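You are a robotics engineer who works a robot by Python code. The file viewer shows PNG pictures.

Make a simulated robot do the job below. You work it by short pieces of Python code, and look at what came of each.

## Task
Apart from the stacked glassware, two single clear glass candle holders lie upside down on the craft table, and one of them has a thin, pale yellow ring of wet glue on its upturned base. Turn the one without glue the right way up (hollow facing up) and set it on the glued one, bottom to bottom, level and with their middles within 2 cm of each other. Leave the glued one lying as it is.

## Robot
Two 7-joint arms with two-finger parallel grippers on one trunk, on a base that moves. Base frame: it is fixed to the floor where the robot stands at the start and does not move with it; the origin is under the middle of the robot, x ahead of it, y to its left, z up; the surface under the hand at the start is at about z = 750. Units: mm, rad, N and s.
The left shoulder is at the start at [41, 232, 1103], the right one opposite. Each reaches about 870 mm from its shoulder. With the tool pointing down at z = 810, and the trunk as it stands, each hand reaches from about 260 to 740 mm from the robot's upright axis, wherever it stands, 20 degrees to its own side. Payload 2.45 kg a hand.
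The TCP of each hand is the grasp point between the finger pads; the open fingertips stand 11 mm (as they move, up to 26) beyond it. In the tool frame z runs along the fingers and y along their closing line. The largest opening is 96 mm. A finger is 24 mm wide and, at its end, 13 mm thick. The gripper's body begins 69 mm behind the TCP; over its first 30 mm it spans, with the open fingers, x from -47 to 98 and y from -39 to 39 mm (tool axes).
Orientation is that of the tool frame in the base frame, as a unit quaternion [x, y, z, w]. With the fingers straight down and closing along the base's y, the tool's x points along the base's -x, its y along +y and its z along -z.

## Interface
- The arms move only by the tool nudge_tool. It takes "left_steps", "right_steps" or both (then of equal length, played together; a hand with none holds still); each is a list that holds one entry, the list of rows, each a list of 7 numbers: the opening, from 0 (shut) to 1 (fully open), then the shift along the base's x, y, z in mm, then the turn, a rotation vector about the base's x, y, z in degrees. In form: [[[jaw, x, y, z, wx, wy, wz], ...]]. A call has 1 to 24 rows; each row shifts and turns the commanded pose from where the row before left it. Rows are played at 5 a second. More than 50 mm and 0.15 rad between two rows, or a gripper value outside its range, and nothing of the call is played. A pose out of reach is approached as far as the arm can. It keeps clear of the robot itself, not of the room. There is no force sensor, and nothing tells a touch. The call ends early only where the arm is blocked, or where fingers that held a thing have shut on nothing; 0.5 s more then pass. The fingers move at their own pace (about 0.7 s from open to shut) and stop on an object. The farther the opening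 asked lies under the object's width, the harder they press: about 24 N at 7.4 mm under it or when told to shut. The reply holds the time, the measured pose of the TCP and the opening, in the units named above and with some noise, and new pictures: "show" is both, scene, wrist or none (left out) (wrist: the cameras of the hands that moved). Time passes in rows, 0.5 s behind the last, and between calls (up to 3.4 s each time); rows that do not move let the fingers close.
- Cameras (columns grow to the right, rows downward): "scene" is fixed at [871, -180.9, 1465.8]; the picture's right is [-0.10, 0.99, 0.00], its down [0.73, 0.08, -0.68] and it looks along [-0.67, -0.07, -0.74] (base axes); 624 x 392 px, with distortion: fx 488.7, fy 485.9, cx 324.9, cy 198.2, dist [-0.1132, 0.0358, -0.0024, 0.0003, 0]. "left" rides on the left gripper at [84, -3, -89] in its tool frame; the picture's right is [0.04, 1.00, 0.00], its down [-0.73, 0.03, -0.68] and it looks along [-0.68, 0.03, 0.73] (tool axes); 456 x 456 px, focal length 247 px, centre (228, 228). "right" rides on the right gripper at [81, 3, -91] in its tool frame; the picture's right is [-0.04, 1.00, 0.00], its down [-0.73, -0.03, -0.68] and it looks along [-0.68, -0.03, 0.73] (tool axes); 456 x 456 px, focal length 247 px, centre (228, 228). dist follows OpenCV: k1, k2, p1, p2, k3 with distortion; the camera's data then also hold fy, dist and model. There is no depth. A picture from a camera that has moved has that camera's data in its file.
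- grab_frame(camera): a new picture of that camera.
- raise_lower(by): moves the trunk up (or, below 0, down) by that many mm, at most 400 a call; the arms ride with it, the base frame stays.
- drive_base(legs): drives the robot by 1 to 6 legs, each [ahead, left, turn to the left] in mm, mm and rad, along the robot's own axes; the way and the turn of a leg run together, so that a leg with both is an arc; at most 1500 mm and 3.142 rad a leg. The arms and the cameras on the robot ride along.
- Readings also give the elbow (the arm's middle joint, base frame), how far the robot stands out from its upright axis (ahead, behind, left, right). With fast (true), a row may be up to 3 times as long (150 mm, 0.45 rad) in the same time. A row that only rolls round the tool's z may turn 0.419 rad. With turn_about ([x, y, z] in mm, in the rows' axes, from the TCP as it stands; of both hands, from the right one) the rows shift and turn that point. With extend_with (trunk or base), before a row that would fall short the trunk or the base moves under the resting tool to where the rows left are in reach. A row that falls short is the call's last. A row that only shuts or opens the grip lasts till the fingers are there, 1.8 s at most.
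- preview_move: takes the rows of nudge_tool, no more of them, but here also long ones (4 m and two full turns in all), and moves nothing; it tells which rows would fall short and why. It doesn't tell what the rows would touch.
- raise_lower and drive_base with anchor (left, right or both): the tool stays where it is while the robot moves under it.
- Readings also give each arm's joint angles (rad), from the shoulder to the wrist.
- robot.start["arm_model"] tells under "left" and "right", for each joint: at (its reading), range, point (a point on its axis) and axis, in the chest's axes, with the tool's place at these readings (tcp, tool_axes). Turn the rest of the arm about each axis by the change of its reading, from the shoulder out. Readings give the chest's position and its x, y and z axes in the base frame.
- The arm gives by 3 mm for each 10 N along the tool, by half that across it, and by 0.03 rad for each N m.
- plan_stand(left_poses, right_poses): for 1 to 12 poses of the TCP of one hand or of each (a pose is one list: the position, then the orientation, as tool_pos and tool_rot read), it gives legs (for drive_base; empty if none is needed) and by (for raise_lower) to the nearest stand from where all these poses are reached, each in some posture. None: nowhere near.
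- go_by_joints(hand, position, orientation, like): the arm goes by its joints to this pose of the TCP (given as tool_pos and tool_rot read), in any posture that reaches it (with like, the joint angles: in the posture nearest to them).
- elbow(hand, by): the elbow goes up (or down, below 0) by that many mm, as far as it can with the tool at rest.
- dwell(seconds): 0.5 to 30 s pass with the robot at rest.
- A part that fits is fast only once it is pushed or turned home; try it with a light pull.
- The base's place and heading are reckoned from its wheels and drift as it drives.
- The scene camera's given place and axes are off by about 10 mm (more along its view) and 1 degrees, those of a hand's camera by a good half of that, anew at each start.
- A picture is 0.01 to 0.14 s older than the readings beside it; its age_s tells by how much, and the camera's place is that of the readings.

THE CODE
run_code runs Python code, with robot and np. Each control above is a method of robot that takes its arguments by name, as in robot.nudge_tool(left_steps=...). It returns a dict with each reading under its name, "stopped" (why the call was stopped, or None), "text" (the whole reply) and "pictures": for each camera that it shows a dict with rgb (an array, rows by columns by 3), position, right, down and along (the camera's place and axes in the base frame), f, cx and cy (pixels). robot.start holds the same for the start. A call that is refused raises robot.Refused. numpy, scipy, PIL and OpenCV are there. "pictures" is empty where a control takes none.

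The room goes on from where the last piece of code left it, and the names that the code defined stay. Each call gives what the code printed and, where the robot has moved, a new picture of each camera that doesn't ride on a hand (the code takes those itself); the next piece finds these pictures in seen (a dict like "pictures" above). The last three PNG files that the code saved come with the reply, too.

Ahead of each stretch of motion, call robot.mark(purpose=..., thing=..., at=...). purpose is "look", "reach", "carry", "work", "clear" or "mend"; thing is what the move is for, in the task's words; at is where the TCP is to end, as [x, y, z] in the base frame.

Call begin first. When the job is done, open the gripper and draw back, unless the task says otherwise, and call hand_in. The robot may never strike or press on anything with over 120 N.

Request:
begin()

```text
The code runs in /workdir/runs/start0.
t: 0.0
left_tool_pos: [452.7, -25.0, 1004.3]
left_tool_rot: [0.0, 1.0, 0.001, 0.0]
left_opening: 96.0
left_joint angles: [1.689, 0.211, -1.269, 1.658, -1.529, 1.871, -1.686]
left_elbow: [384.8, 278.7, 1116.8]
right_tool_pos: [356.9, -381.2, 951.0]
right_tool_rot: [0.0, 1.0, 0.001, -0.001]
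right_opening: 96.0
right_joint angles: [0.763, 1.346, -0.372, 2.222, -1.534, 1.918, -2.372]
right_elbow: [116.8, -562.3, 1051.9]
trunk travel left (down, up): [-272.0, 295.0]
robot x, y, heading: [-2.6, -2.8, 0.002]
stands out: [499.0, 276.0, 338.0, 644.0]
chest position: [26.5, -3.1, 1104.1]
chest axes: [[0.9944, 0.0003, -0.1055], [0.0, 1.0, 0.0026], [0.1055, -0.0026, 0.9944]]
at 0 s; pictures: scene
```

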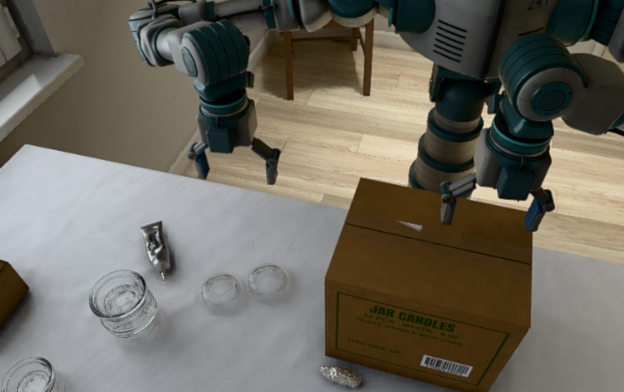

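```python
from PIL import Image
import cv2
print(robot.start.keys())
print(robot.start['arm_model'])
P={}
for c in ['scene','left','right']:
    r=robot.grab_frame(camera=c)
    p=r['pictures'][c]; P[c]=p
    print(c,{k:v for k,v in p.items() if k!='rgb'})
im=Image.fromarray(P['scene']['rgb'])
im.crop((170,230,330,340)).resize((1280,880),Image.BICUBIC).save('a.png')
Image.fromarray(P['left']['rgb']).resize((912,912),Image.BICUBIC).save('l.png')
Image.fromarray(P['right']['rgb']).resize((912,912),Image.BICUBIC).save('r.png')
```

```text
dict_keys(['stopped', 'text', 't', 'left_tool_pos', 'left_tool_rot', 'left_opening', 'left_joint angles', 'left_elbow', 'right_tool_pos', 'right_tool_rot', 'right_opening', 'right_joint angles', 'right_elbow', 'trunk travel left (down, up)', 'robot x, y, heading', 'stands out', 'chest position', 'chest axes', 'pictures', 'arm_model'])
{'left': {'at': [1.68913, 0.21066, -1.26938, 1.65806, -1.52961, 1.87134, -1.68581], 'range': [[-1.15192, 2.96706], [-0.40143, 2.56563], [-2.56563, 2.56563], [0.03491, 2.51327], [-2.86234, 2.86234], [-2.00713, 2.00713], [-3.00197, 3.00197]], 'point': [[15.6, 164.3, 0.5], [15.6, 235.3, 0.3], [115.5, 256.8, 12.5], [353.6, 278.6, 50.8], [391.2, 186.4, 86.7], [407.7, -17.7, 153.5], [413.7, -18.0, 98.8]], 'axis': [[-0.0003, -1.0, 0.0026], [-0.122, 0.0026, 0.9925], [-0.9707, -0.2091, -0.1187], [0.178, -0.2929, -0.9394], [-0.0765, 0.9477, -0.3099], [0.9875, 0.1149, 0.1075], [-0.1087, 0.004, 0.9941]], 'slides': [False, False, False, False, False, False, False], 'tcp': [430.2, -18.6, -51.9], 'tool_axes': [[-0.9941, -0.0001, -0.1087], [0.0003, 1.0, -0.004], [0.1087, -0.004, -0.9941]]}, 'right': {'at': [0.76341, 1.34513, -0.37158, 2.2225, -1.53432, 1.91777, -2.3719], 'range': [[-1.15192, 2.96706], [-0.40143, 2.56563], [-2.56563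, 2.56563], [0.03491, 2.51327], [-2.86234, 2.86234], [-2.00713, 2.00713], [-3.00197, 3.00197]], 'point': [[15.5, -158.5, 1.3], [15.5, -229.5, 1.5], [31.4, -329.9, -14.8], [96.5, -561.7, -41.0], [181.5, -517.2, 3.8], [318.2, -375.7, 91.6], [324.1, -376.0, 36.9]], 'axis': [[-0.0003, -1.0, 0.0026], [-0.7198, -0.0016, -0.6942], [0.1551, -0.9751, -0.1585], [-0.3692, -0.206, 0.9062], [0.6345, 0.6566, 0.4078], [-0.6921, 0.7175, -0.0786], [0.1079, -0.0049, -0.9942]], 'slides': [False, False, False, False, False, False, False], 'tcp': [340.5, -376.7, -113.8], 'tool_axes': [[-0.9942, -0.0008, -0.1079], [-0.0003, 1.0, -0.0049], [0.1079, -0.0049, -0.9942]]}}
scene {'position': array([ 871. , -180.9, 1465.8]), 'right': array([-0.1029,  0.9947,  0.    ]), 'down': array([ 0.7339,  0.0759, -0.675 ]), 'along': array([-0.6714, -0.0695, -0.7378]), 'f': 488.7, 'cx': 324.9, 'cy': 198.2, 'fy': 485.9, 'dist': array([-0.1132,  0.0358, -0.0024,  0.0003,  0.    ]), 'model': 'radial', 'age_s': 0.029}
left {'position': array([ 368.6,  -28.7, 1092.5]), 'right': array([-4.030e-02,  9.992e-01,  1.000e-04]), 'down': array([0.7344, 0.0295, 0.678 ]), 'along': array([ 0.6775,  0.0274, -0.7351]), 'f': 247.3, 'cx': 228.0, 'cy': 228.0, 'age_s': 0.045}
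right {'position': array([ 275.7, -379.3, 1040.4]), 'right': array([ 0.0388,  0.9992, -0.0012]), 'down': array([ 0.7348, -0.0276,  0.6777]), 'along': array([ 0.6772, -0.0271, -0.7354]), 'f': 247.3, 'cx': 228.0, 'cy': 228.0, 'age_s': 0.026}
at 0 s; pictures: a.png, l.png, r.png
```

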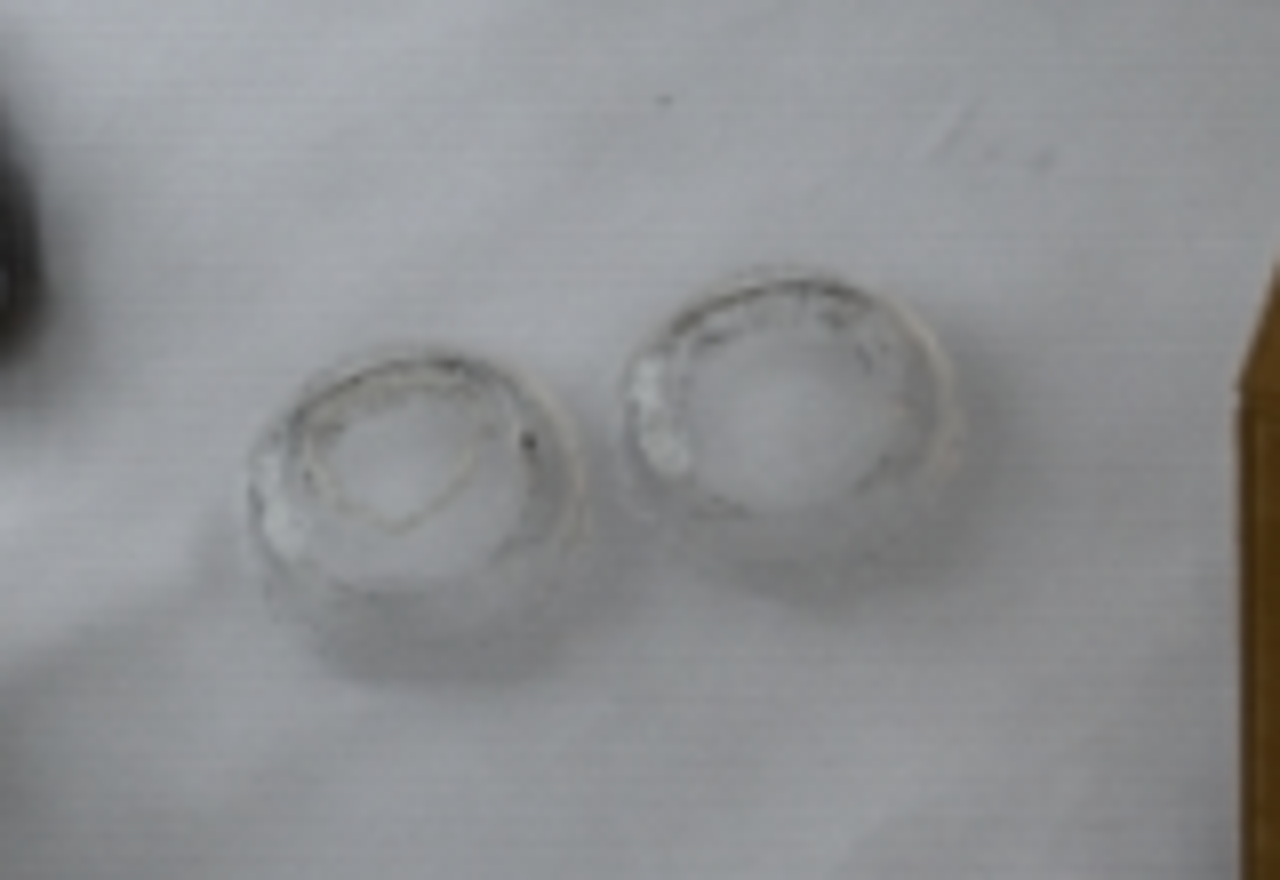

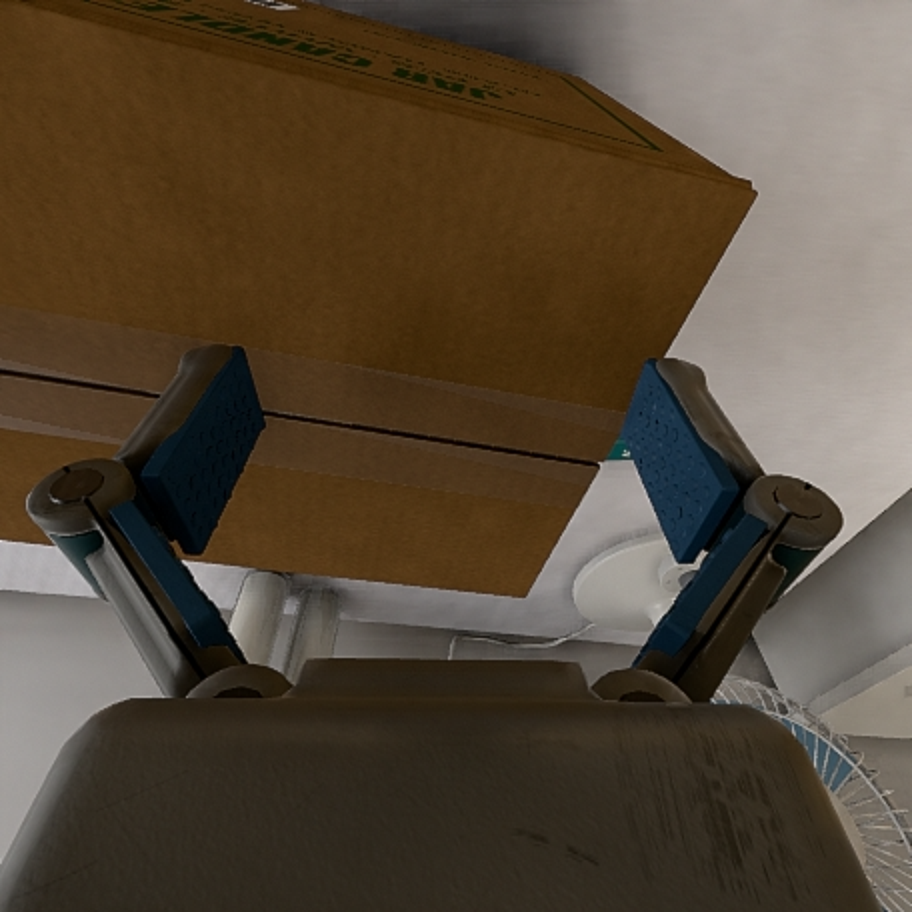

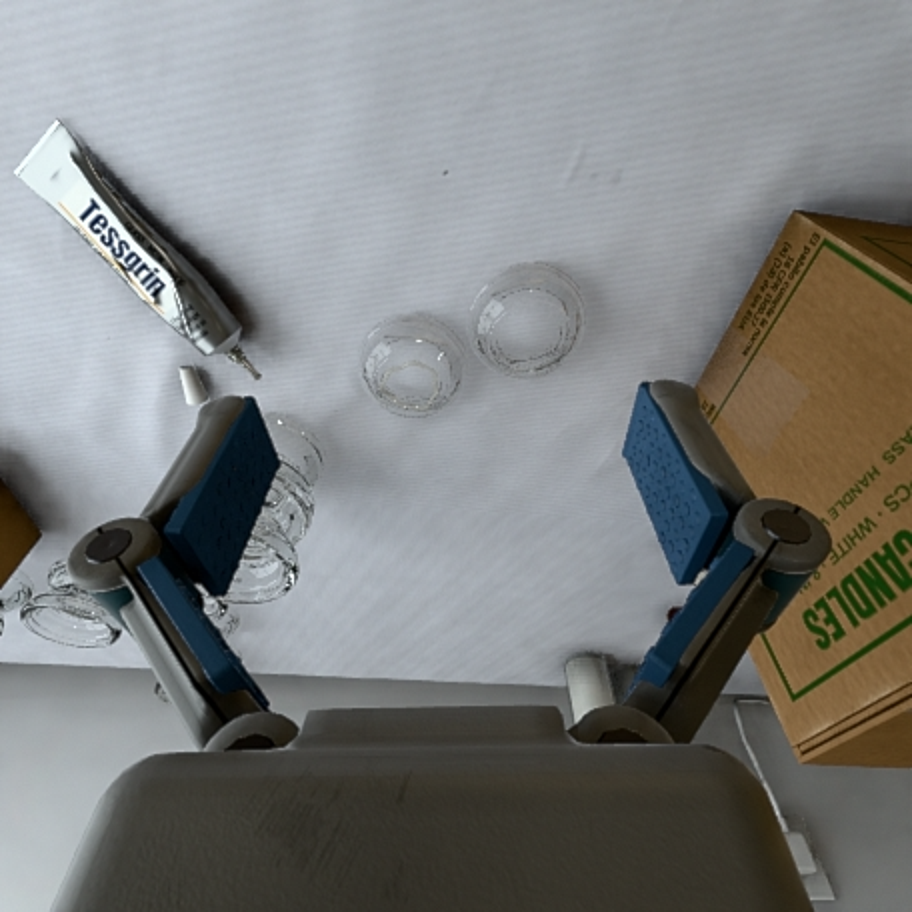

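```python
from scipy.spatial.transform import Rotation as Rot
def avg(c,n=8):
    ps=[robot.grab_frame(camera=c)['pictures'][c] for i in range(n)]
    p=dict(ps[-1]); p['rgb']=np.mean([q['rgb'].astype(float) for q in ps],0)
    for k in ['position','right','down','along']:
        p[k]=np.mean([q[k] for q in ps],0)
    return p
def ray(p,u,v):
    if 'dist' in p:
        K=np.array([[p['f'],0,p['cx']],[0,p['fy'],p['cy']],[0,0,1]])
        x,y=cv2.undistortPoints(np.array([[[u,v]]],float),K,np.array(p['dist']))[0,0]
    else:
        x=(u-p['cx'])/p['f'];y=(v-p['cy'])/p['f']
    d=p['along']+x*p['right']+y*p['down']
    return d/np.linalg.norm(d)
def hit(p,u,v,z):
    d=ray(p,u,v); return p['position']+d*(z-p['position'][2])/d[2]
def proj(p,X):
    X=np.atleast_2d(X)-p['position']
    x=X@p['right']/(X@p['along']); y=X@p['down']/(X@p['along'])
    if 'dist' in p:
        k1,k2,p1,p2,k3=p['dist']; r2=x*x+y*y; s=1+k1*r2+k2*r2*r2
        x,y=x*s+2*p1*x*y+p2*(r2+2*x*x), y*s+p1*(r2+2*y*y)+2*p2*x*y
    return np.stack([p['cx']+p['f']*x,p['cy']+p.get('fy',p['f'])*y],1)
def tri(obs):
    A=np.zeros((3,3));b=np.zeros(3)
    for p,u,v in obs:
        d=ray(p,u,v);M=np.eye(3)-np.outer(d,d);A+=M;b+=M@p['position']
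    X=np.linalg.solve(A,b)
    return X,[np.linalg.norm(np.cross(X-p['position'],ray(p,u,v))) for p,u,v in obs]
def crop(p,box,s,name,lo=None,hi=None):
    a=p['rgb'][box[1]:box[3],box[0]:box[2]].astype(np.float32)
    a=cv2.resize(a,None,fx=s,fy=s,interpolation=cv2.INTER_CUBIC)
    if lo is None: lo,hi=np.percentile(a,[0.2,99.9])
    a=np.clip((a-lo)/(hi-lo)*255,0,255).astype(np.uint8)
    if name: Image.fromarray(a).save(name)
    return a
S0=avg('scene');R0=avg('right')
crop(S0,(190,250,300,325),10,'a.png')
crop(R0,(170,120,300,220),9,'r.png')
Image.fromarray(S0['rgb'].astype(np.uint8)).resize((1248,784),Image.BICUBIC).save('s.png')
print(tri([(S0,220.5,290),(R0,206,183)]))
print(tri([(S0,268.5,280),(R0,263.5,160)]))
print(tri([(S0,252.6,242),(R0,222.3,86)]))
print(tri([(S0,164,279),(R0,129.5,188.5)]))
print(robot.grab_frame(camera='scene')['text'])
```

```text
(array([ 453.51912834, -409.35406108,  754.59995976]), [np.float64(6.927266794624854), np.float64(6.927266794624886)])
(array([ 424.28241617, -332.85052386,  751.06243014]), [np.float64(7.894059775393195), np.float64(7.894059775393265)])
(array([ 340.33713553, -379.63374652,  744.68936037]), [np.float64(8.938302195635442), np.float64(8.938302195635444)])
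(array([ 449.52271678, -507.25217536,  768.53063063]), [np.float64(6.88469940699294), np.float64(6.884699406992795)])
taken
at 0 s; pictures: a.png, r.png, s.png
```

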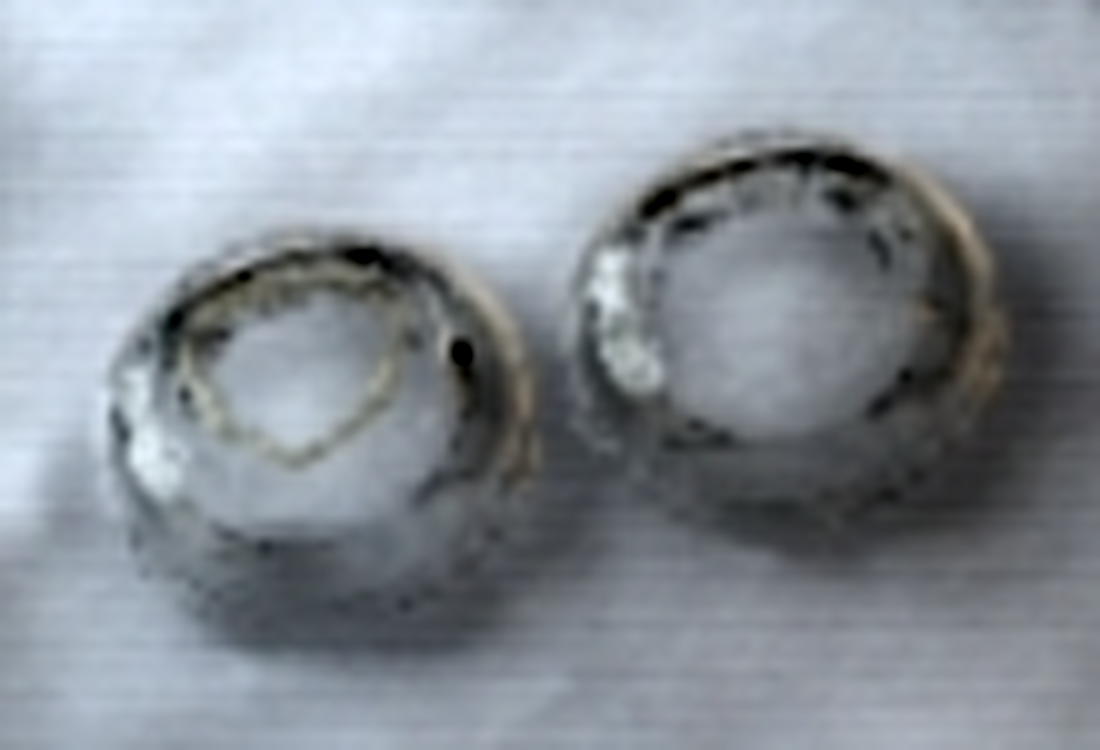

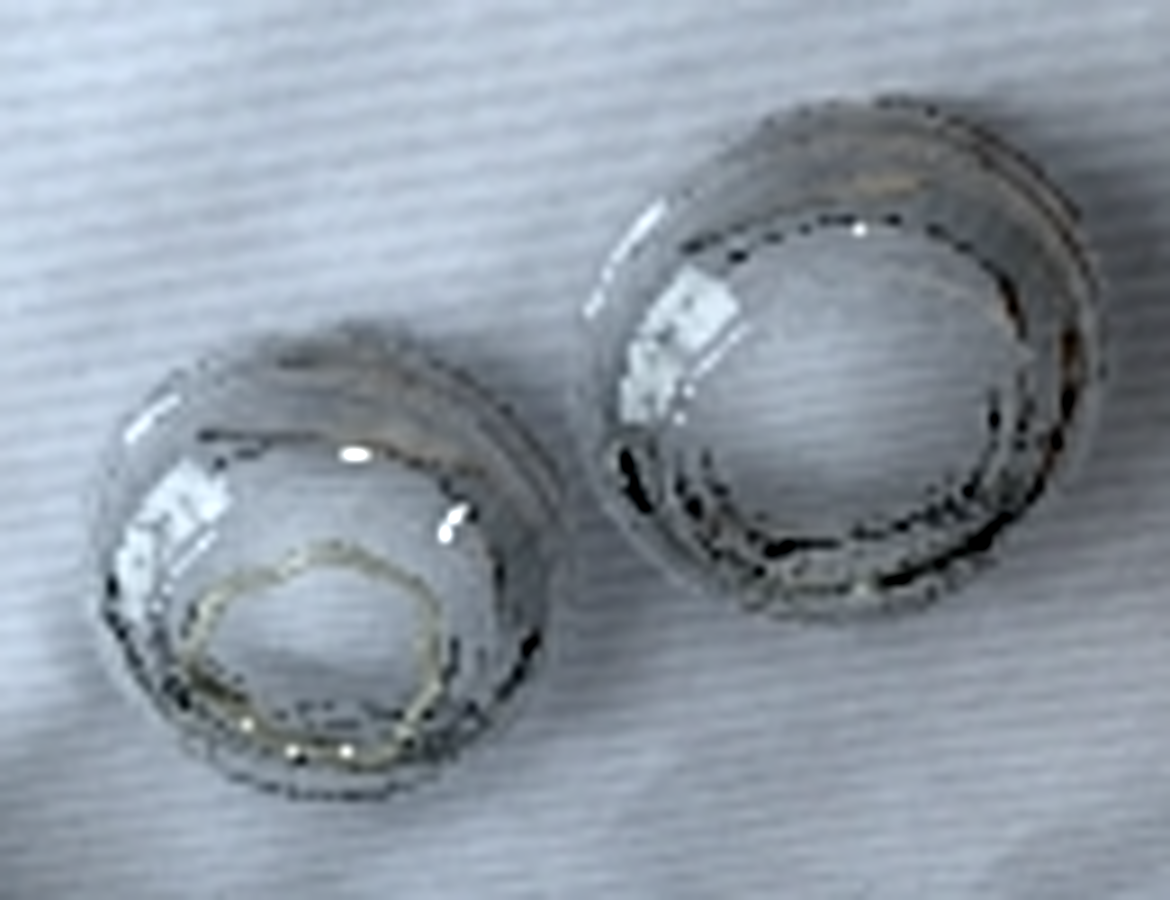

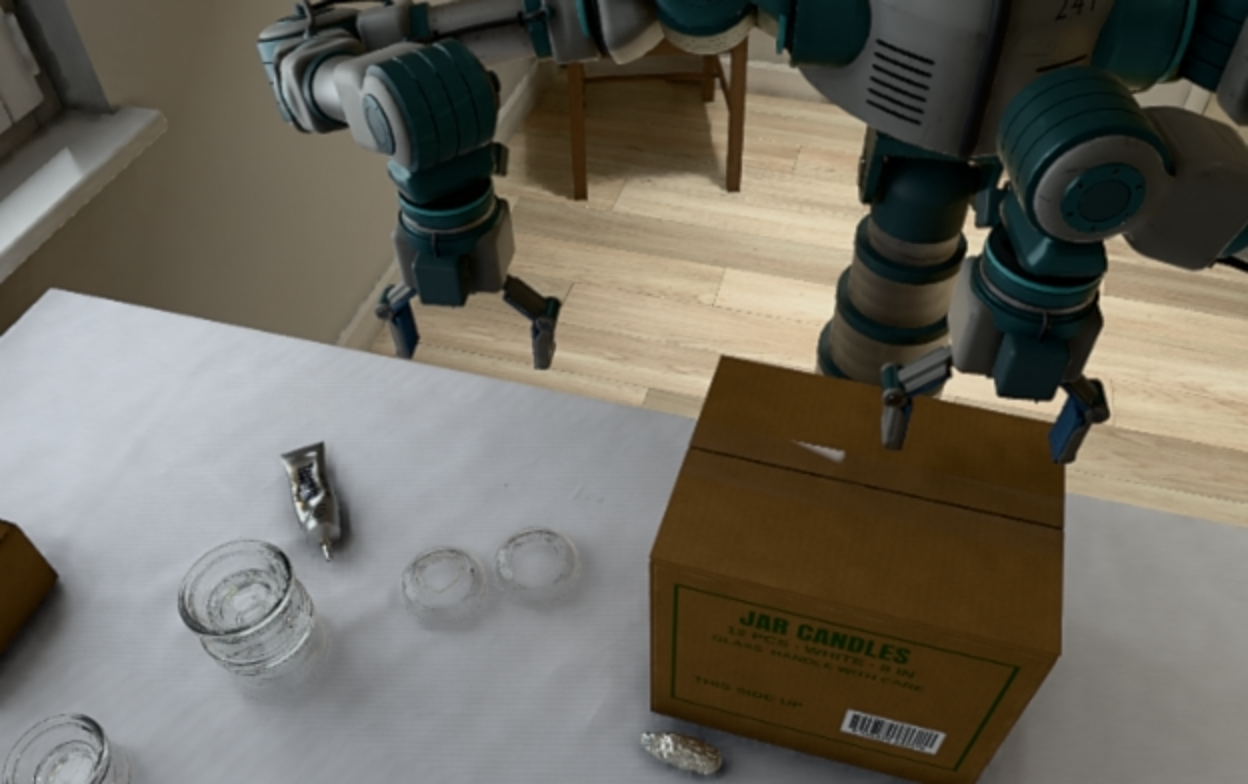

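```python
L0=avg('left')
st=robot.start
for n,(u,v) in dict(tcorner=(52,290),tedge=(690,417),tedge2=(1240,525),tside=(0,340),boxb=(652,710),stack=(270,660),cone=(682,752)).items():
    print(n,hit(S0,u/2,v/2,750).round())
for z in [900,920,940,960]:
    print(z,[hit(S0,u/2,v/2,z).round() for u,v in [(722,356),(651,555),(1061,655),(1066,430)]])
print('wall',hit(S0,345/2,345/2,0).round(),hit(S0,530/2,85/2,0).round())
print('box bottom rear',hit(R0,797/2,211/2,750))
a=crop(S0,(170,90,310,200),8,None,0,200).copy()
for s in (-1,1):
    for dx in (-12,12):
        for dy in (48,61):
            q=proj(S0,np.array(st['right_tool_pos'])+[dx,s*dy,-11])[0]
            cv2.circle(a,(int((q[0]-170+.5)*8),int((q[1]-90+.5)*8)),3,(255,0,0),-1)
Image.fromarray(a).save('a.png')
a=crop(S0,(425,140,565,250),8,None,0,150).copy()
for s in (-1,1):
    for dx in (-12,12):
        for dy in (48,61):
            q=proj(S0,np.array(st['left_tool_pos'])+[dx,s*dy,-11])[0]
            cv2.circle(a,(int((q[0]-425+.5)*8),int((q[1]-140+.5)*8)),3,(255,0,0),-1)
Image.fromarray(a).save('b.png')
out=[]
for p,h in ((R0,'right'),(L0,'left')):
    a=crop(p,(20,160,440,310),3,None,0,150).copy()
    for s in (-1,1):
        for dx in (-12,12):
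            for dy in (48,):
                q=proj(p,np.array(st[h+'_tool_pos'])+[dx,s*dy,-11])[0]
                cv2.circle(a,(int((q[0]-20+.5)*3),int((q[1]-160+.5)*3)),3,(255,0,0),-1)
    out.append(a)
Image.fromarray(np.vstack(out)).save('c.png')
```

```text
tcorner [ 126. -952.  750.]
tedge [ 243. -207.  750.]
tedge2 [325. 307. 750.]
tside [ 211. -969.  750.]
boxb [ 549. -213.  750.]
stack [ 542. -525.  750.]
cone [ 581. -187.  750.]
900 [array([ 305., -180.,  900.]), array([ 503., -218.,  900.]), array([556.,  53., 900.]), array([359.,  90., 900.])]
920 [array([ 325., -180.,  920.]), array([ 516., -217.,  920.]), array([567.,  45., 920.]), array([377.,  81., 920.])]
940 [array([ 345., -180.,  940.]), array([ 529., -216.,  940.]), array([578.,  37., 940.]), array([395.,  71., 940.])]
960 [array([ 365., -180.,  960.]), array([ 542., -214.,  960.]), array([589.,  28., 960.]), array([413.,  62., 960.])]
wall [-545. -990.    0.] [-1660.  -795.     0.]
box bottom rear [ 367.80203864 -196.30660161  750.        ]
at 0 s; pictures: a.png, b.png, c.png
```

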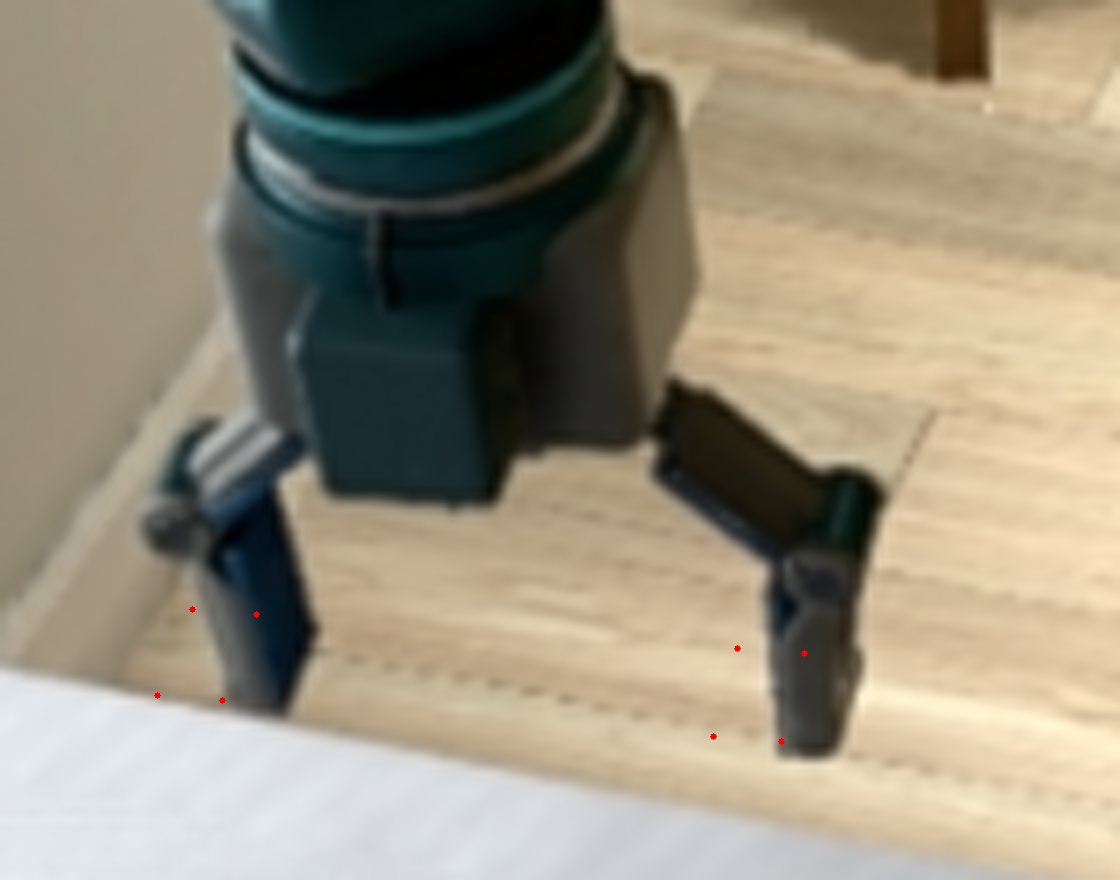

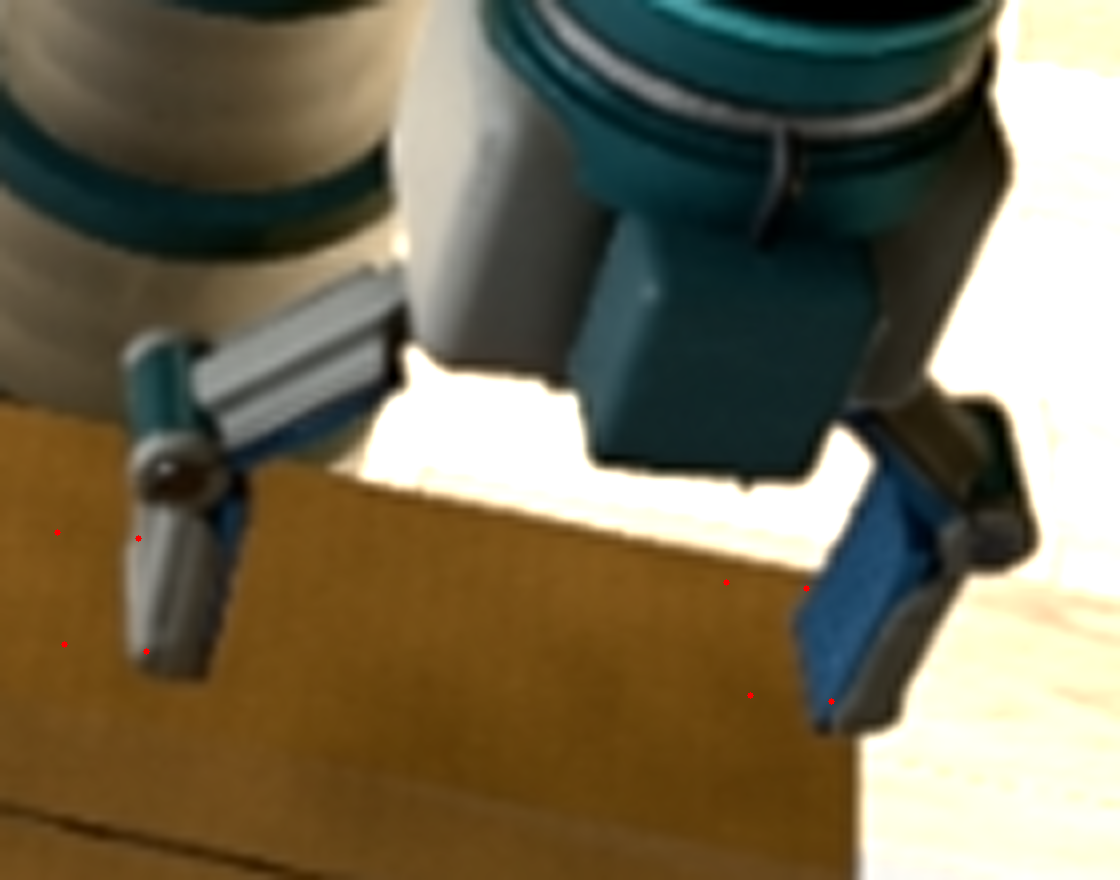

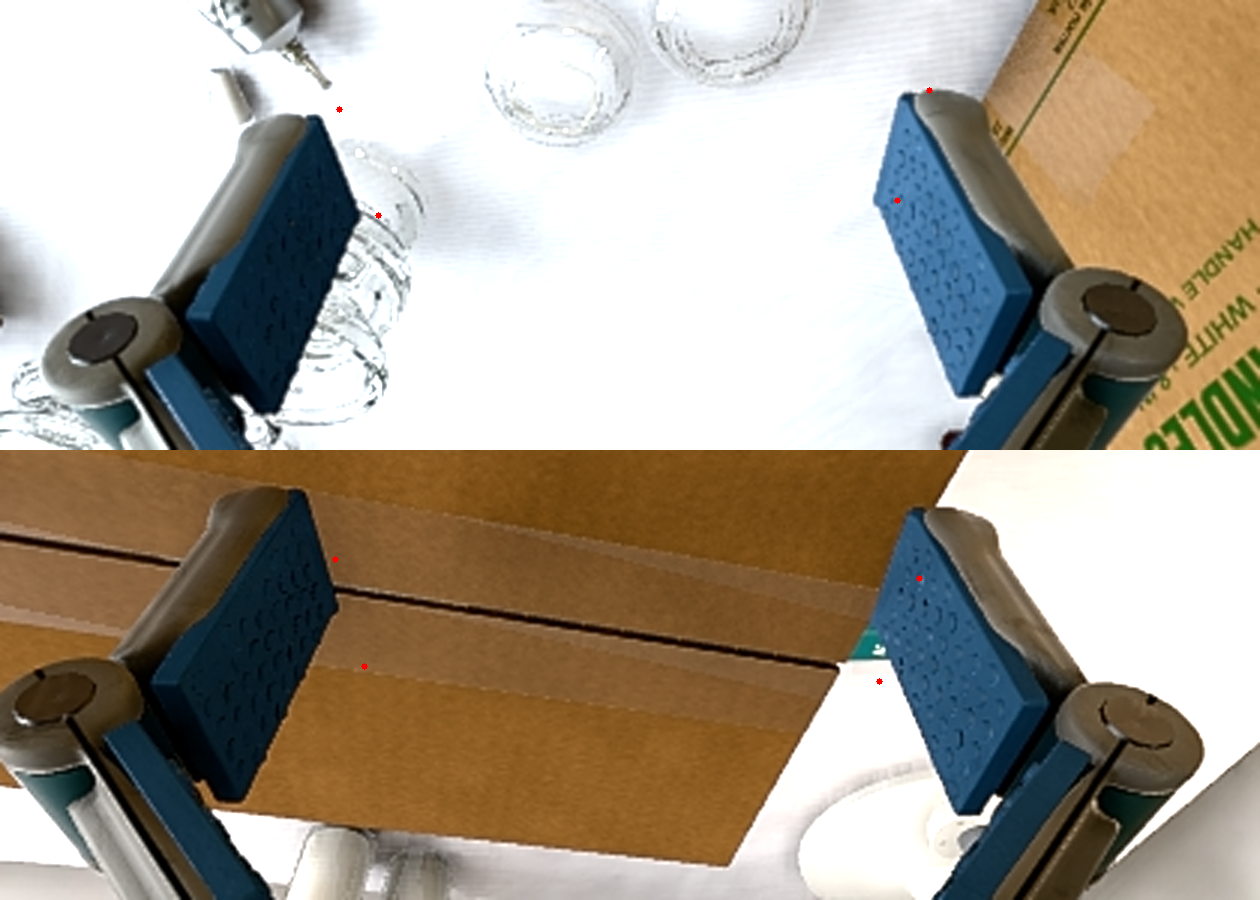

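```python
def gcrop(p,box,s,name=None,gam=0.6,lo=0,hi=170,step=10):
    a=p['rgb'][box[1]:box[3],box[0]:box[2]].astype(np.float32)
    a=cv2.resize(a,None,fx=s,fy=s,interpolation=cv2.INTER_CUBIC)
    a=(np.clip((a-lo)/(hi-lo),0,1)**gam*255).astype(np.uint8).copy()
    for u in range((box[0]//step+1)*step,box[2],step):
        x=int((u-box[0]+.5)*s); cv2.line(a,(x,0),(x,8),(255,0,0),1)
        if u%(2*step)==0: cv2.putText(a,str(u),(x-12,20),0,0.4,(255,0,0),1)
    for v in range((box[1]//step+1)*step,box[3],step):
        y=int((v-box[1]+.5)*s); cv2.line(a,(0,y),(8,y),(255,0,0),1)
        if v%(2*step)==0: cv2.putText(a,str(v),(10,y+4),0,0.4,(255,0,0),1)
    if name: Image.fromarray(a).save(name)
    return a
Image.fromarray(np.hstack([gcrop(R0,(20,180,170,390),5),gcrop(R0,(270,180,420,390),5)])).save('a.png')
Image.fromarray(np.hstack([gcrop(L0,(10,160,160,370),5),gcrop(L0,(280,160,430,370),5)])).save('b.png')
r=robot.preview_move(right_steps=[[[1,60,45,-100,0,0,-69]]]);print(r)
r=robot.preview_move(right_steps=[[[1,60,45,-100,0,0,111]]]);print(r['text'])
for z in [800,850,900,950,1000]:
    print(z,hit(S0,165/2,115/2,z).round(),hit(S0,0,270/2,z).round(),hit(S0,112/2,108/2,z).round())
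print(robot.plan_stand(left_poses=[[453,-409,810,0,1,0,0]]))
```

```text
{'stopped': None, 'text': 'every row is in reach', 'every row is in reach': '', 'pictures': {}}
right hand would fall short: row 1 (row 1: joint 7 at its end (1 is at the shoulder); short by 83.0 mm and 1.274 rad; another posture of the arm reaches the last pose; with extend_with the robot looks for a place from which the rows are in reach)
800 [-170. -930.  800.] [ 151. -979.  800.] [ -183. -1015.   800.]
850 [ -92. -874.  850.] [ 205. -919.  850.] [-104. -952.  850.]
900 [ -14. -818.  900.] [ 259. -859.  900.] [ -25. -889.  900.]
950 [  65. -761.  950.] [ 313. -799.  950.] [  55. -827.  950.]
1000 [ 143. -705. 1000.] [ 367. -739. 1000.] [ 134. -764. 1000.]
{'stopped': None, 'text': 'legs: [[75.0, -225.0, 0.0]]\nby: -100.0', 'legs': [[75.0, -225.0, 0.0]], 'by': -100.0, 'pictures': {}}
at 0 s; pictures: scene, a.png, b.png
```

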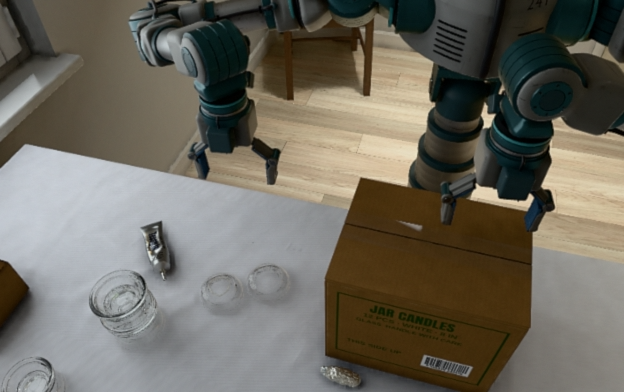

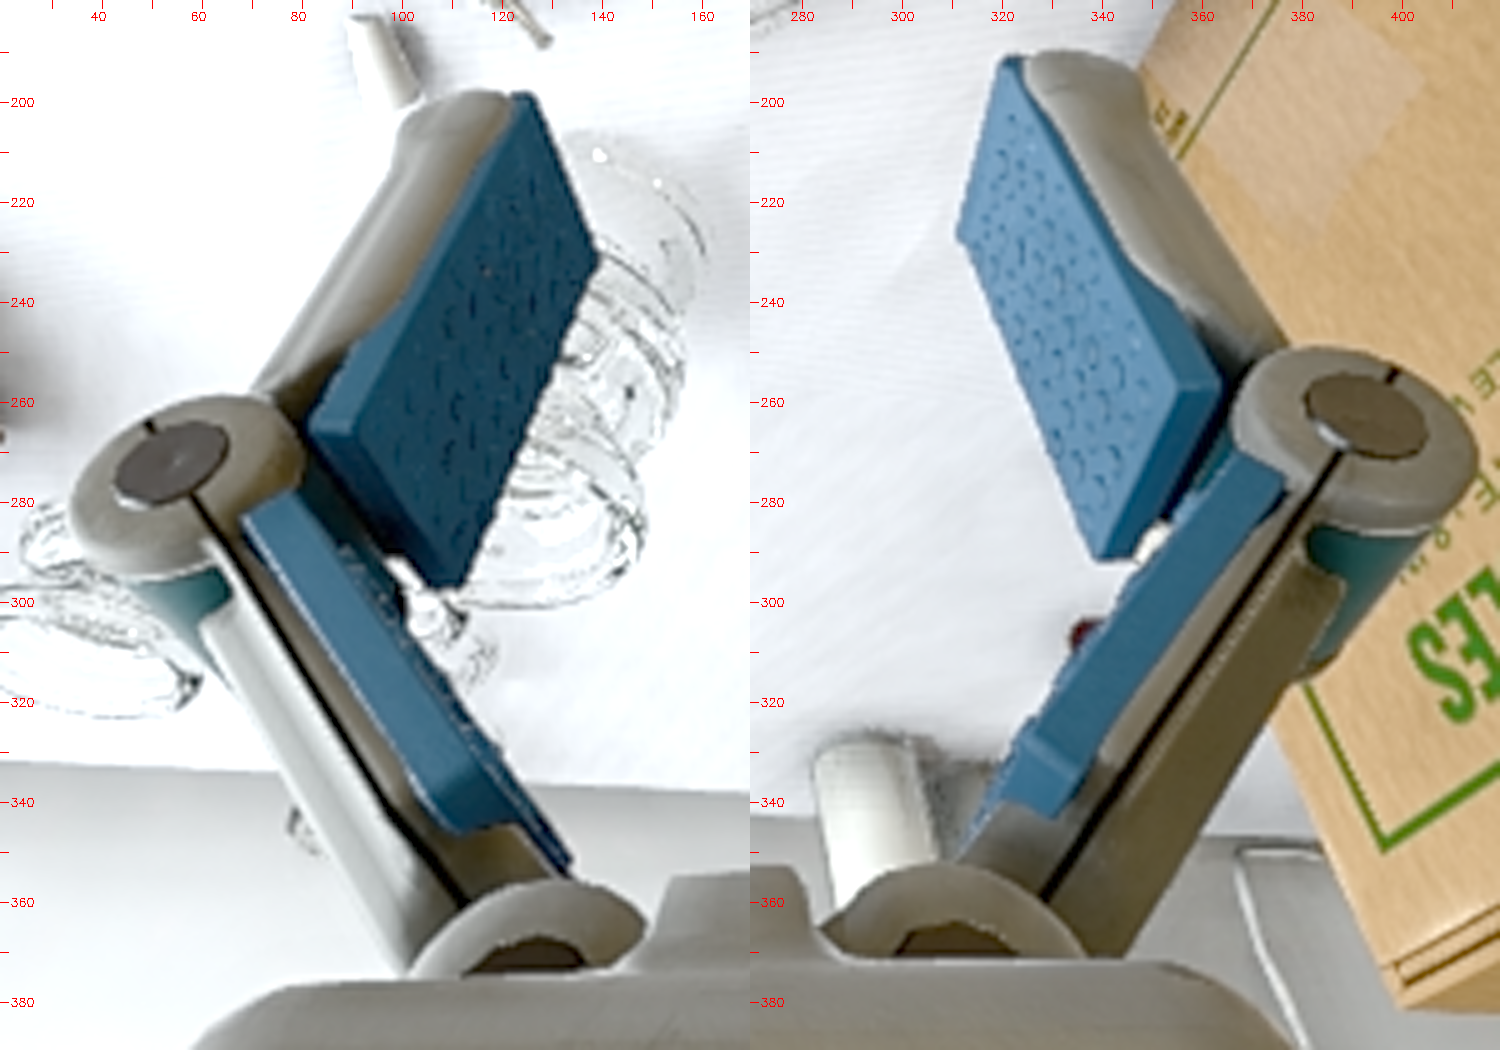

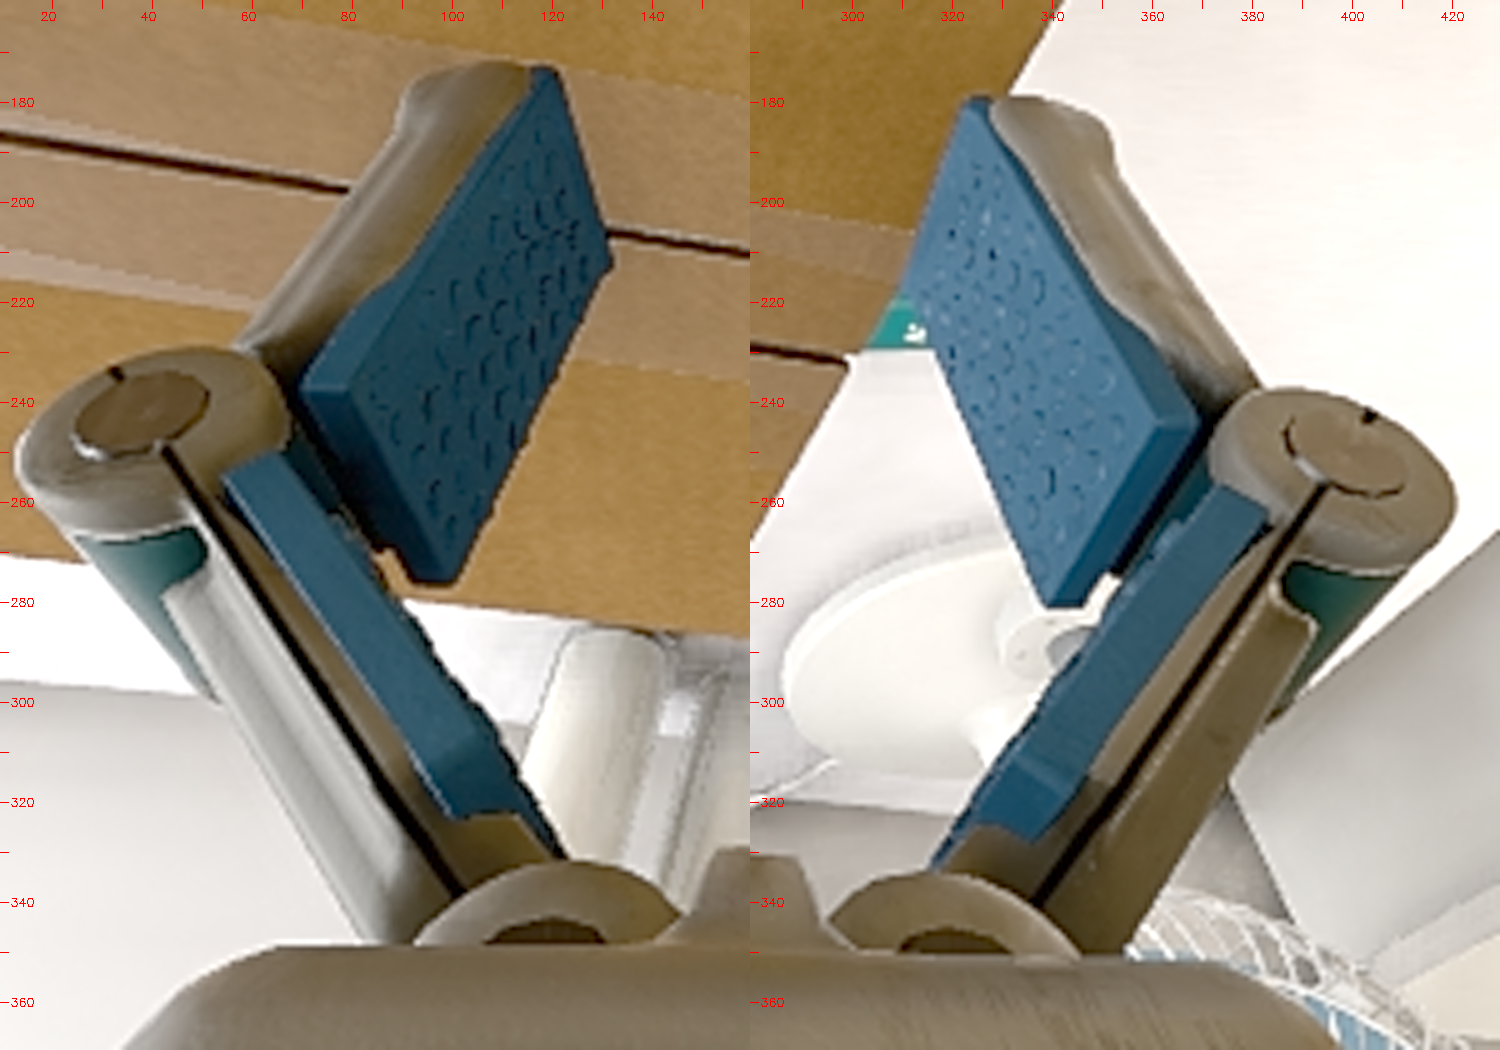

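```python
from scipy.optimize import least_squares
def pose(r,h): return np.array(r[h+'_tool_pos'],float),Rot.from_quat(r[h+'_tool_rot']).as_matrix()
def camR(p): 
    U,_,V=np.linalg.svd(np.stack([p['right'],p['down'],p['along']],1)); return U@V
NOM={}
for h,p in (('left',L0),('right',R0)):
    t,R=pose(st,h); NOM[h]=(R.T@(p['position']-t),R.T@camR(p)); print(h,NOM[h])
S0['cam']='scene';R0['cam']='right';L0['cam']='left'
def toolpose(p):
    c,C=NOM[p['cam']]; R=camR(p)@C.T; return p['position']-R@c,R
def corr(p,d=None):
    if d is None: d=CAL[p['cam']]
    C=camR(p); q=dict(p); q['position']=p['position']+C@d[:3]
    C=C@Rot.from_rotvec(np.radians(d[3:6])).as_matrix()
    q['right'],q['down'],q['along']=C.T; return q
def px(o,s,x,y): return (o[0]+x/s-.5,o[1]+y/s-.5)
G0=dict(tip=[10.5,48,11],base=[11,48,-27],pin=[14,62,-35],blk=[35,20,-69],body=[40,35,-72])
Gs=dict(tip=[1,.4,.5],base=[1,.4,10],pin=[3,10,10],blk=[30,30,5],body=[30,30,10])
gobs=[] # (pic, toolpose, name, sx, sy, uv)
def addg(p,oL,oR,lst):
    for n,sx,a,b in lst:
        gobs.append((p,toolpose(p),n,sx,-1,px(oL,5,*a),0.7)); gobs.append((p,toolpose(p),n,sx,1,px(oR,5,b[0]-750,b[1]),0.7))
addg(R0,(20,180),(270,180),[('tip',1,(530,93),(1002,57)),('tip',-1,(600,260),(955,238)),('base',1,(356,433),(1177,387)),('base',-1,(461,588),(1096,561)),('pin',1,(172,462),(1365,415)),('blk',1,(672,877),(797,866)),('body',1,(283,987),(1165,962))])
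addg(L0,(10,160),(280,160),[('tip',1,(555,66),(968,98)),('tip',-1,(614,265),(902,292)),('base',1,(349,391),(1157,425)),('base',-1,(456,584),(1049,606)),('pin',1,(142,412),(1345,455)),('blk',1,(718,848),(797,857)),('body',1,(277,946),(1212,964))])
for h,o,l in (('right',(170,90),[('tip',1,778,755),('tip',-1,288,714),('pin',-1,165,525),('pin',1,815,580)]),('left',(425,140),[('tip',-1,205,680),('tip',1,818,732),('pin',-1,170,477),('pin',1,993,545)])):
    for n,sy,x,y in l: gobs.append((S0,pose(st,h),n,-1,sy,px(o,8,x,y),0.7))
h2=lambda x,y:(x/2-.5,y/2-.5)
wobs=dict(spot=[(S0,252.6,242),(R0,222.3,86)],noz=[(S0,*h2(329,559)),(R0,*px((20,180),5,547,43))],
 t1=[(S0,*h2(324,442)),(R0,*h2(58,119))],t2=[(S0,*h2(281,456)),(R0,*h2(14,172))],
 bx1=[(S0,*h2(651,555)),(R0,*h2(803,764))],bx2=[(S0,*h2(1061,655)),(L0,*h2(526,597))],bx3=[(S0,*h2(1062,528)),(L0,*h2(600,465))])
ONT={'spot'}
def bundle():
    global CAL,G,W,ZT
    cams=['scene','left','right'];gn=list(G0);wn=list(wobs)
    x0=np.r_[np.zeros(18),np.ravel([G0[n] for n in gn]),np.ravel([tri(wobs[n])[0] for n in wn]),750]
    def un(x):
        return {c:x[6*i:6*i+6] for i,c in enumerate(cams)},{n:x[18+3*i:21+3*i] for i,n in enumerate(gn)},{n:x[18+3*len(gn)+3*i:21+3*len(gn)+3*i] for i,n in enumerate(wn)},x[-1]
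    def f(x,v=False):
        C,G,W,zt=un(x);r=[C['scene']/[8,8,15,.8,.8,.8],C['left']/[5,5,7,.6,.6,.6],C['right']/[5,5,7,.6,.6,.6],[(zt-750)/8]]
        for n in gn:r.append((G[n]-G0[n])/Gs[n])
        for p,(t,R),n,sx,sy,uv,s in gobs:
            e=proj(corr(p,C[p['cam']]),t+R@(G[n]*[sx,sy,1]))[0]-uv; r.append(e/s)
            if v and abs(e).max()>1:print(p['cam'],n,sx,sy,e.round(1))
        for n in wn:
            if n in ONT:r.append([(W[n][2]-zt)/.3])
            for p,u,vv in wobs[n]:
                e=proj(corr(p,C[p['cam']]),W[n])[0]-[u,vv]; r.append(e/.7)
                if v and abs(e).max()>1:print(p['cam'],n,e.round(1))
        return np.concatenate(r)
    s=least_squares(f,x0,loss='soft_l1');f(s.x,True);CAL,G,W,ZT=un(s.x)
    sd=np.sqrt(np.diag(np.linalg.inv(s.jac.T@s.jac)))
    for d in (CAL,G,W):
        for k in d:print(k,d[k].round(2))
    print('table',ZT,sd[-1],'sd',sd[:18].round(2))
np.set_printoptions(suppress=True,linewidth=160)
bundle()
print(tri([(corr(S0),*px((190,250),10,295,362)),(corr(R0),*px((170,120),9,315,655))]))
```

```text
left (array([ 84.1       ,  -3.52359278, -88.20722359]), array([[ 0.04028081, -0.7344479 , -0.67746863],
       [ 0.99918663,  0.03088399,  0.02592793],
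       [ 0.00188022, -0.67796199,  0.73509455]]))
right (array([ 81.37863344,   2.07863344, -89.23344273]), array([[-0.03873546, -0.73346058, -0.67862739],
       [ 0.99924459, -0.02630334, -0.02860735],
       [ 0.0031322 , -0.67922287,  0.73392539]]))
scene [ 0.3   1.78  1.13  0.43 -0.87 -0.55]
left [ 2.33  9.64  4.43 -0.4   0.25  0.28]
right [ 3.19 -0.49 -1.92 -0.    0.27  0.33]
tip [12.04 48.09 11.01]
base [ 11.2   49.44 -31.  ]
pin [ 12.21  61.11 -34.49]
blk [ 20.77  14.92 -67.23]
body [ 25.75  28.76 -73.28]
spot [ 340.05 -382.81  750.49]
noz [ 450.34 -511.77  766.78]
t1 [ 308.99 -571.84  749.01]
t2 [ 330.73 -608.59  748.43]
bx1 [ 545.25 -222.68  968.98]
bx2 [587.76  16.35 968.9 ]
bx3 [498.2   30.27 970.08]
table 750.4870873229553 2.6125354433877663 sd [2.94 4.83 1.65 0.41 0.23 0.19 0.2  0.86 0.87 0.37 0.11 0.09 0.43 0.88 0.88 0.36 0.18 0.11]
(array([ 455.67528234, -411.87308804,  774.71078825]), [np.float64(0.1964616169611545), np.float64(0.1964616169612549)])
at 0 s; pictures: none, as the robot has not moved
```

```python
def circ(c,r,n=(0,0,1),N=90):
    n=np.array(n,float);n/=np.linalg.norm(n);a=np.cross(n,[1,0.1,0.05]);a/=np.linalg.norm(a);b=np.cross(n,a)
    t=np.linspace(0,2*np.pi,N,endpoint=False)[:,None]
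    return np.array(c)+r*(np.cos(t)*a+np.sin(t)*b)
def over(p,box,s,sets,name=None,**k):
    a=crop(p,box,s,None,**k).copy();cols=[(255,0,0),(0,200,0),(0,80,255),(255,0,255)]
    for i,X in enumerate(sets):
        for q in proj(corr(p),X): cv2.circle(a,(int((q[0]-box[0]+.5)*s),int((q[1]-box[1]+.5)*s)),1,cols[i%4],-1)
    if name:Image.fromarray(a).save(name)
    return a
def fitc(X):
    X=np.array(X)[:,:2];s=least_squares(lambda x:np.linalg.norm(X-x[:2],axis=1)-x[2],[*X.mean(0),35]);return s.x.round(1),s.fun.round(1)
cl=[(585,310),(660,200),(770,118),(890,98),(1000,135),(1080,215),(1108,350),(1085,455),(575,400),(600,500)]
gl=[(122,435),(180,375),(330,335),(450,360),(510,410),(560,490),(568,580),(85,530),(100,640)]
for z in (751,753,756):
    for l in (cl,gl): print(z,fitc([hit(corr(R0),*px((170,120),9,*q),z) for q in l]))
A=np.array([423.5,-336]);B=np.array([454,-411])
sets=[np.vstack([circ([*c,z],r) for c in (A,B)]) for z,r in ((752,36),(768,32),(774,25))]
over(R0,(170,120,300,220),9,sets,'r.png');over(S0,(190,250,300,325),10,sets,'a.png')
```

```text
751 (array([ 427.7, -335.5,   38.5]), array([-0.4, -1.2,  0.6,  1. ,  0.3, -0.3, -1. ,  0.5, -0.4,  0.9]))
751 (array([ 455.7, -411.4,   37.3]), array([-1.1, -0.4,  0.2,  1.3,  0.4, -0.3, -1.1, -0.6,  1.5]))
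753 (array([ 426.6, -335.8,   38.2]), array([-0.4, -1.2,  0.6,  1. ,  0.3, -0.3, -1. ,  0.5, -0.4,  0.9]))
753 (array([ 454.5, -411.1,   37.1]), array([-1.1, -0.4,  0.2,  1.3,  0.4, -0.2, -1. , -0.6,  1.5]))
756 (array([ 425. , -336.2,   37.8]), array([-0.4, -1.1,  0.6,  1. ,  0.3, -0.3, -1. ,  0.5, -0.4,  0.9]))
756 (array([ 452.6, -410.8,   36.7]), array([-1.1, -0.4,  0.2,  1.3,  0.4, -0.2, -1. , -0.6,  1.5]))
at 0 s; pictures: r.png, a.png
```

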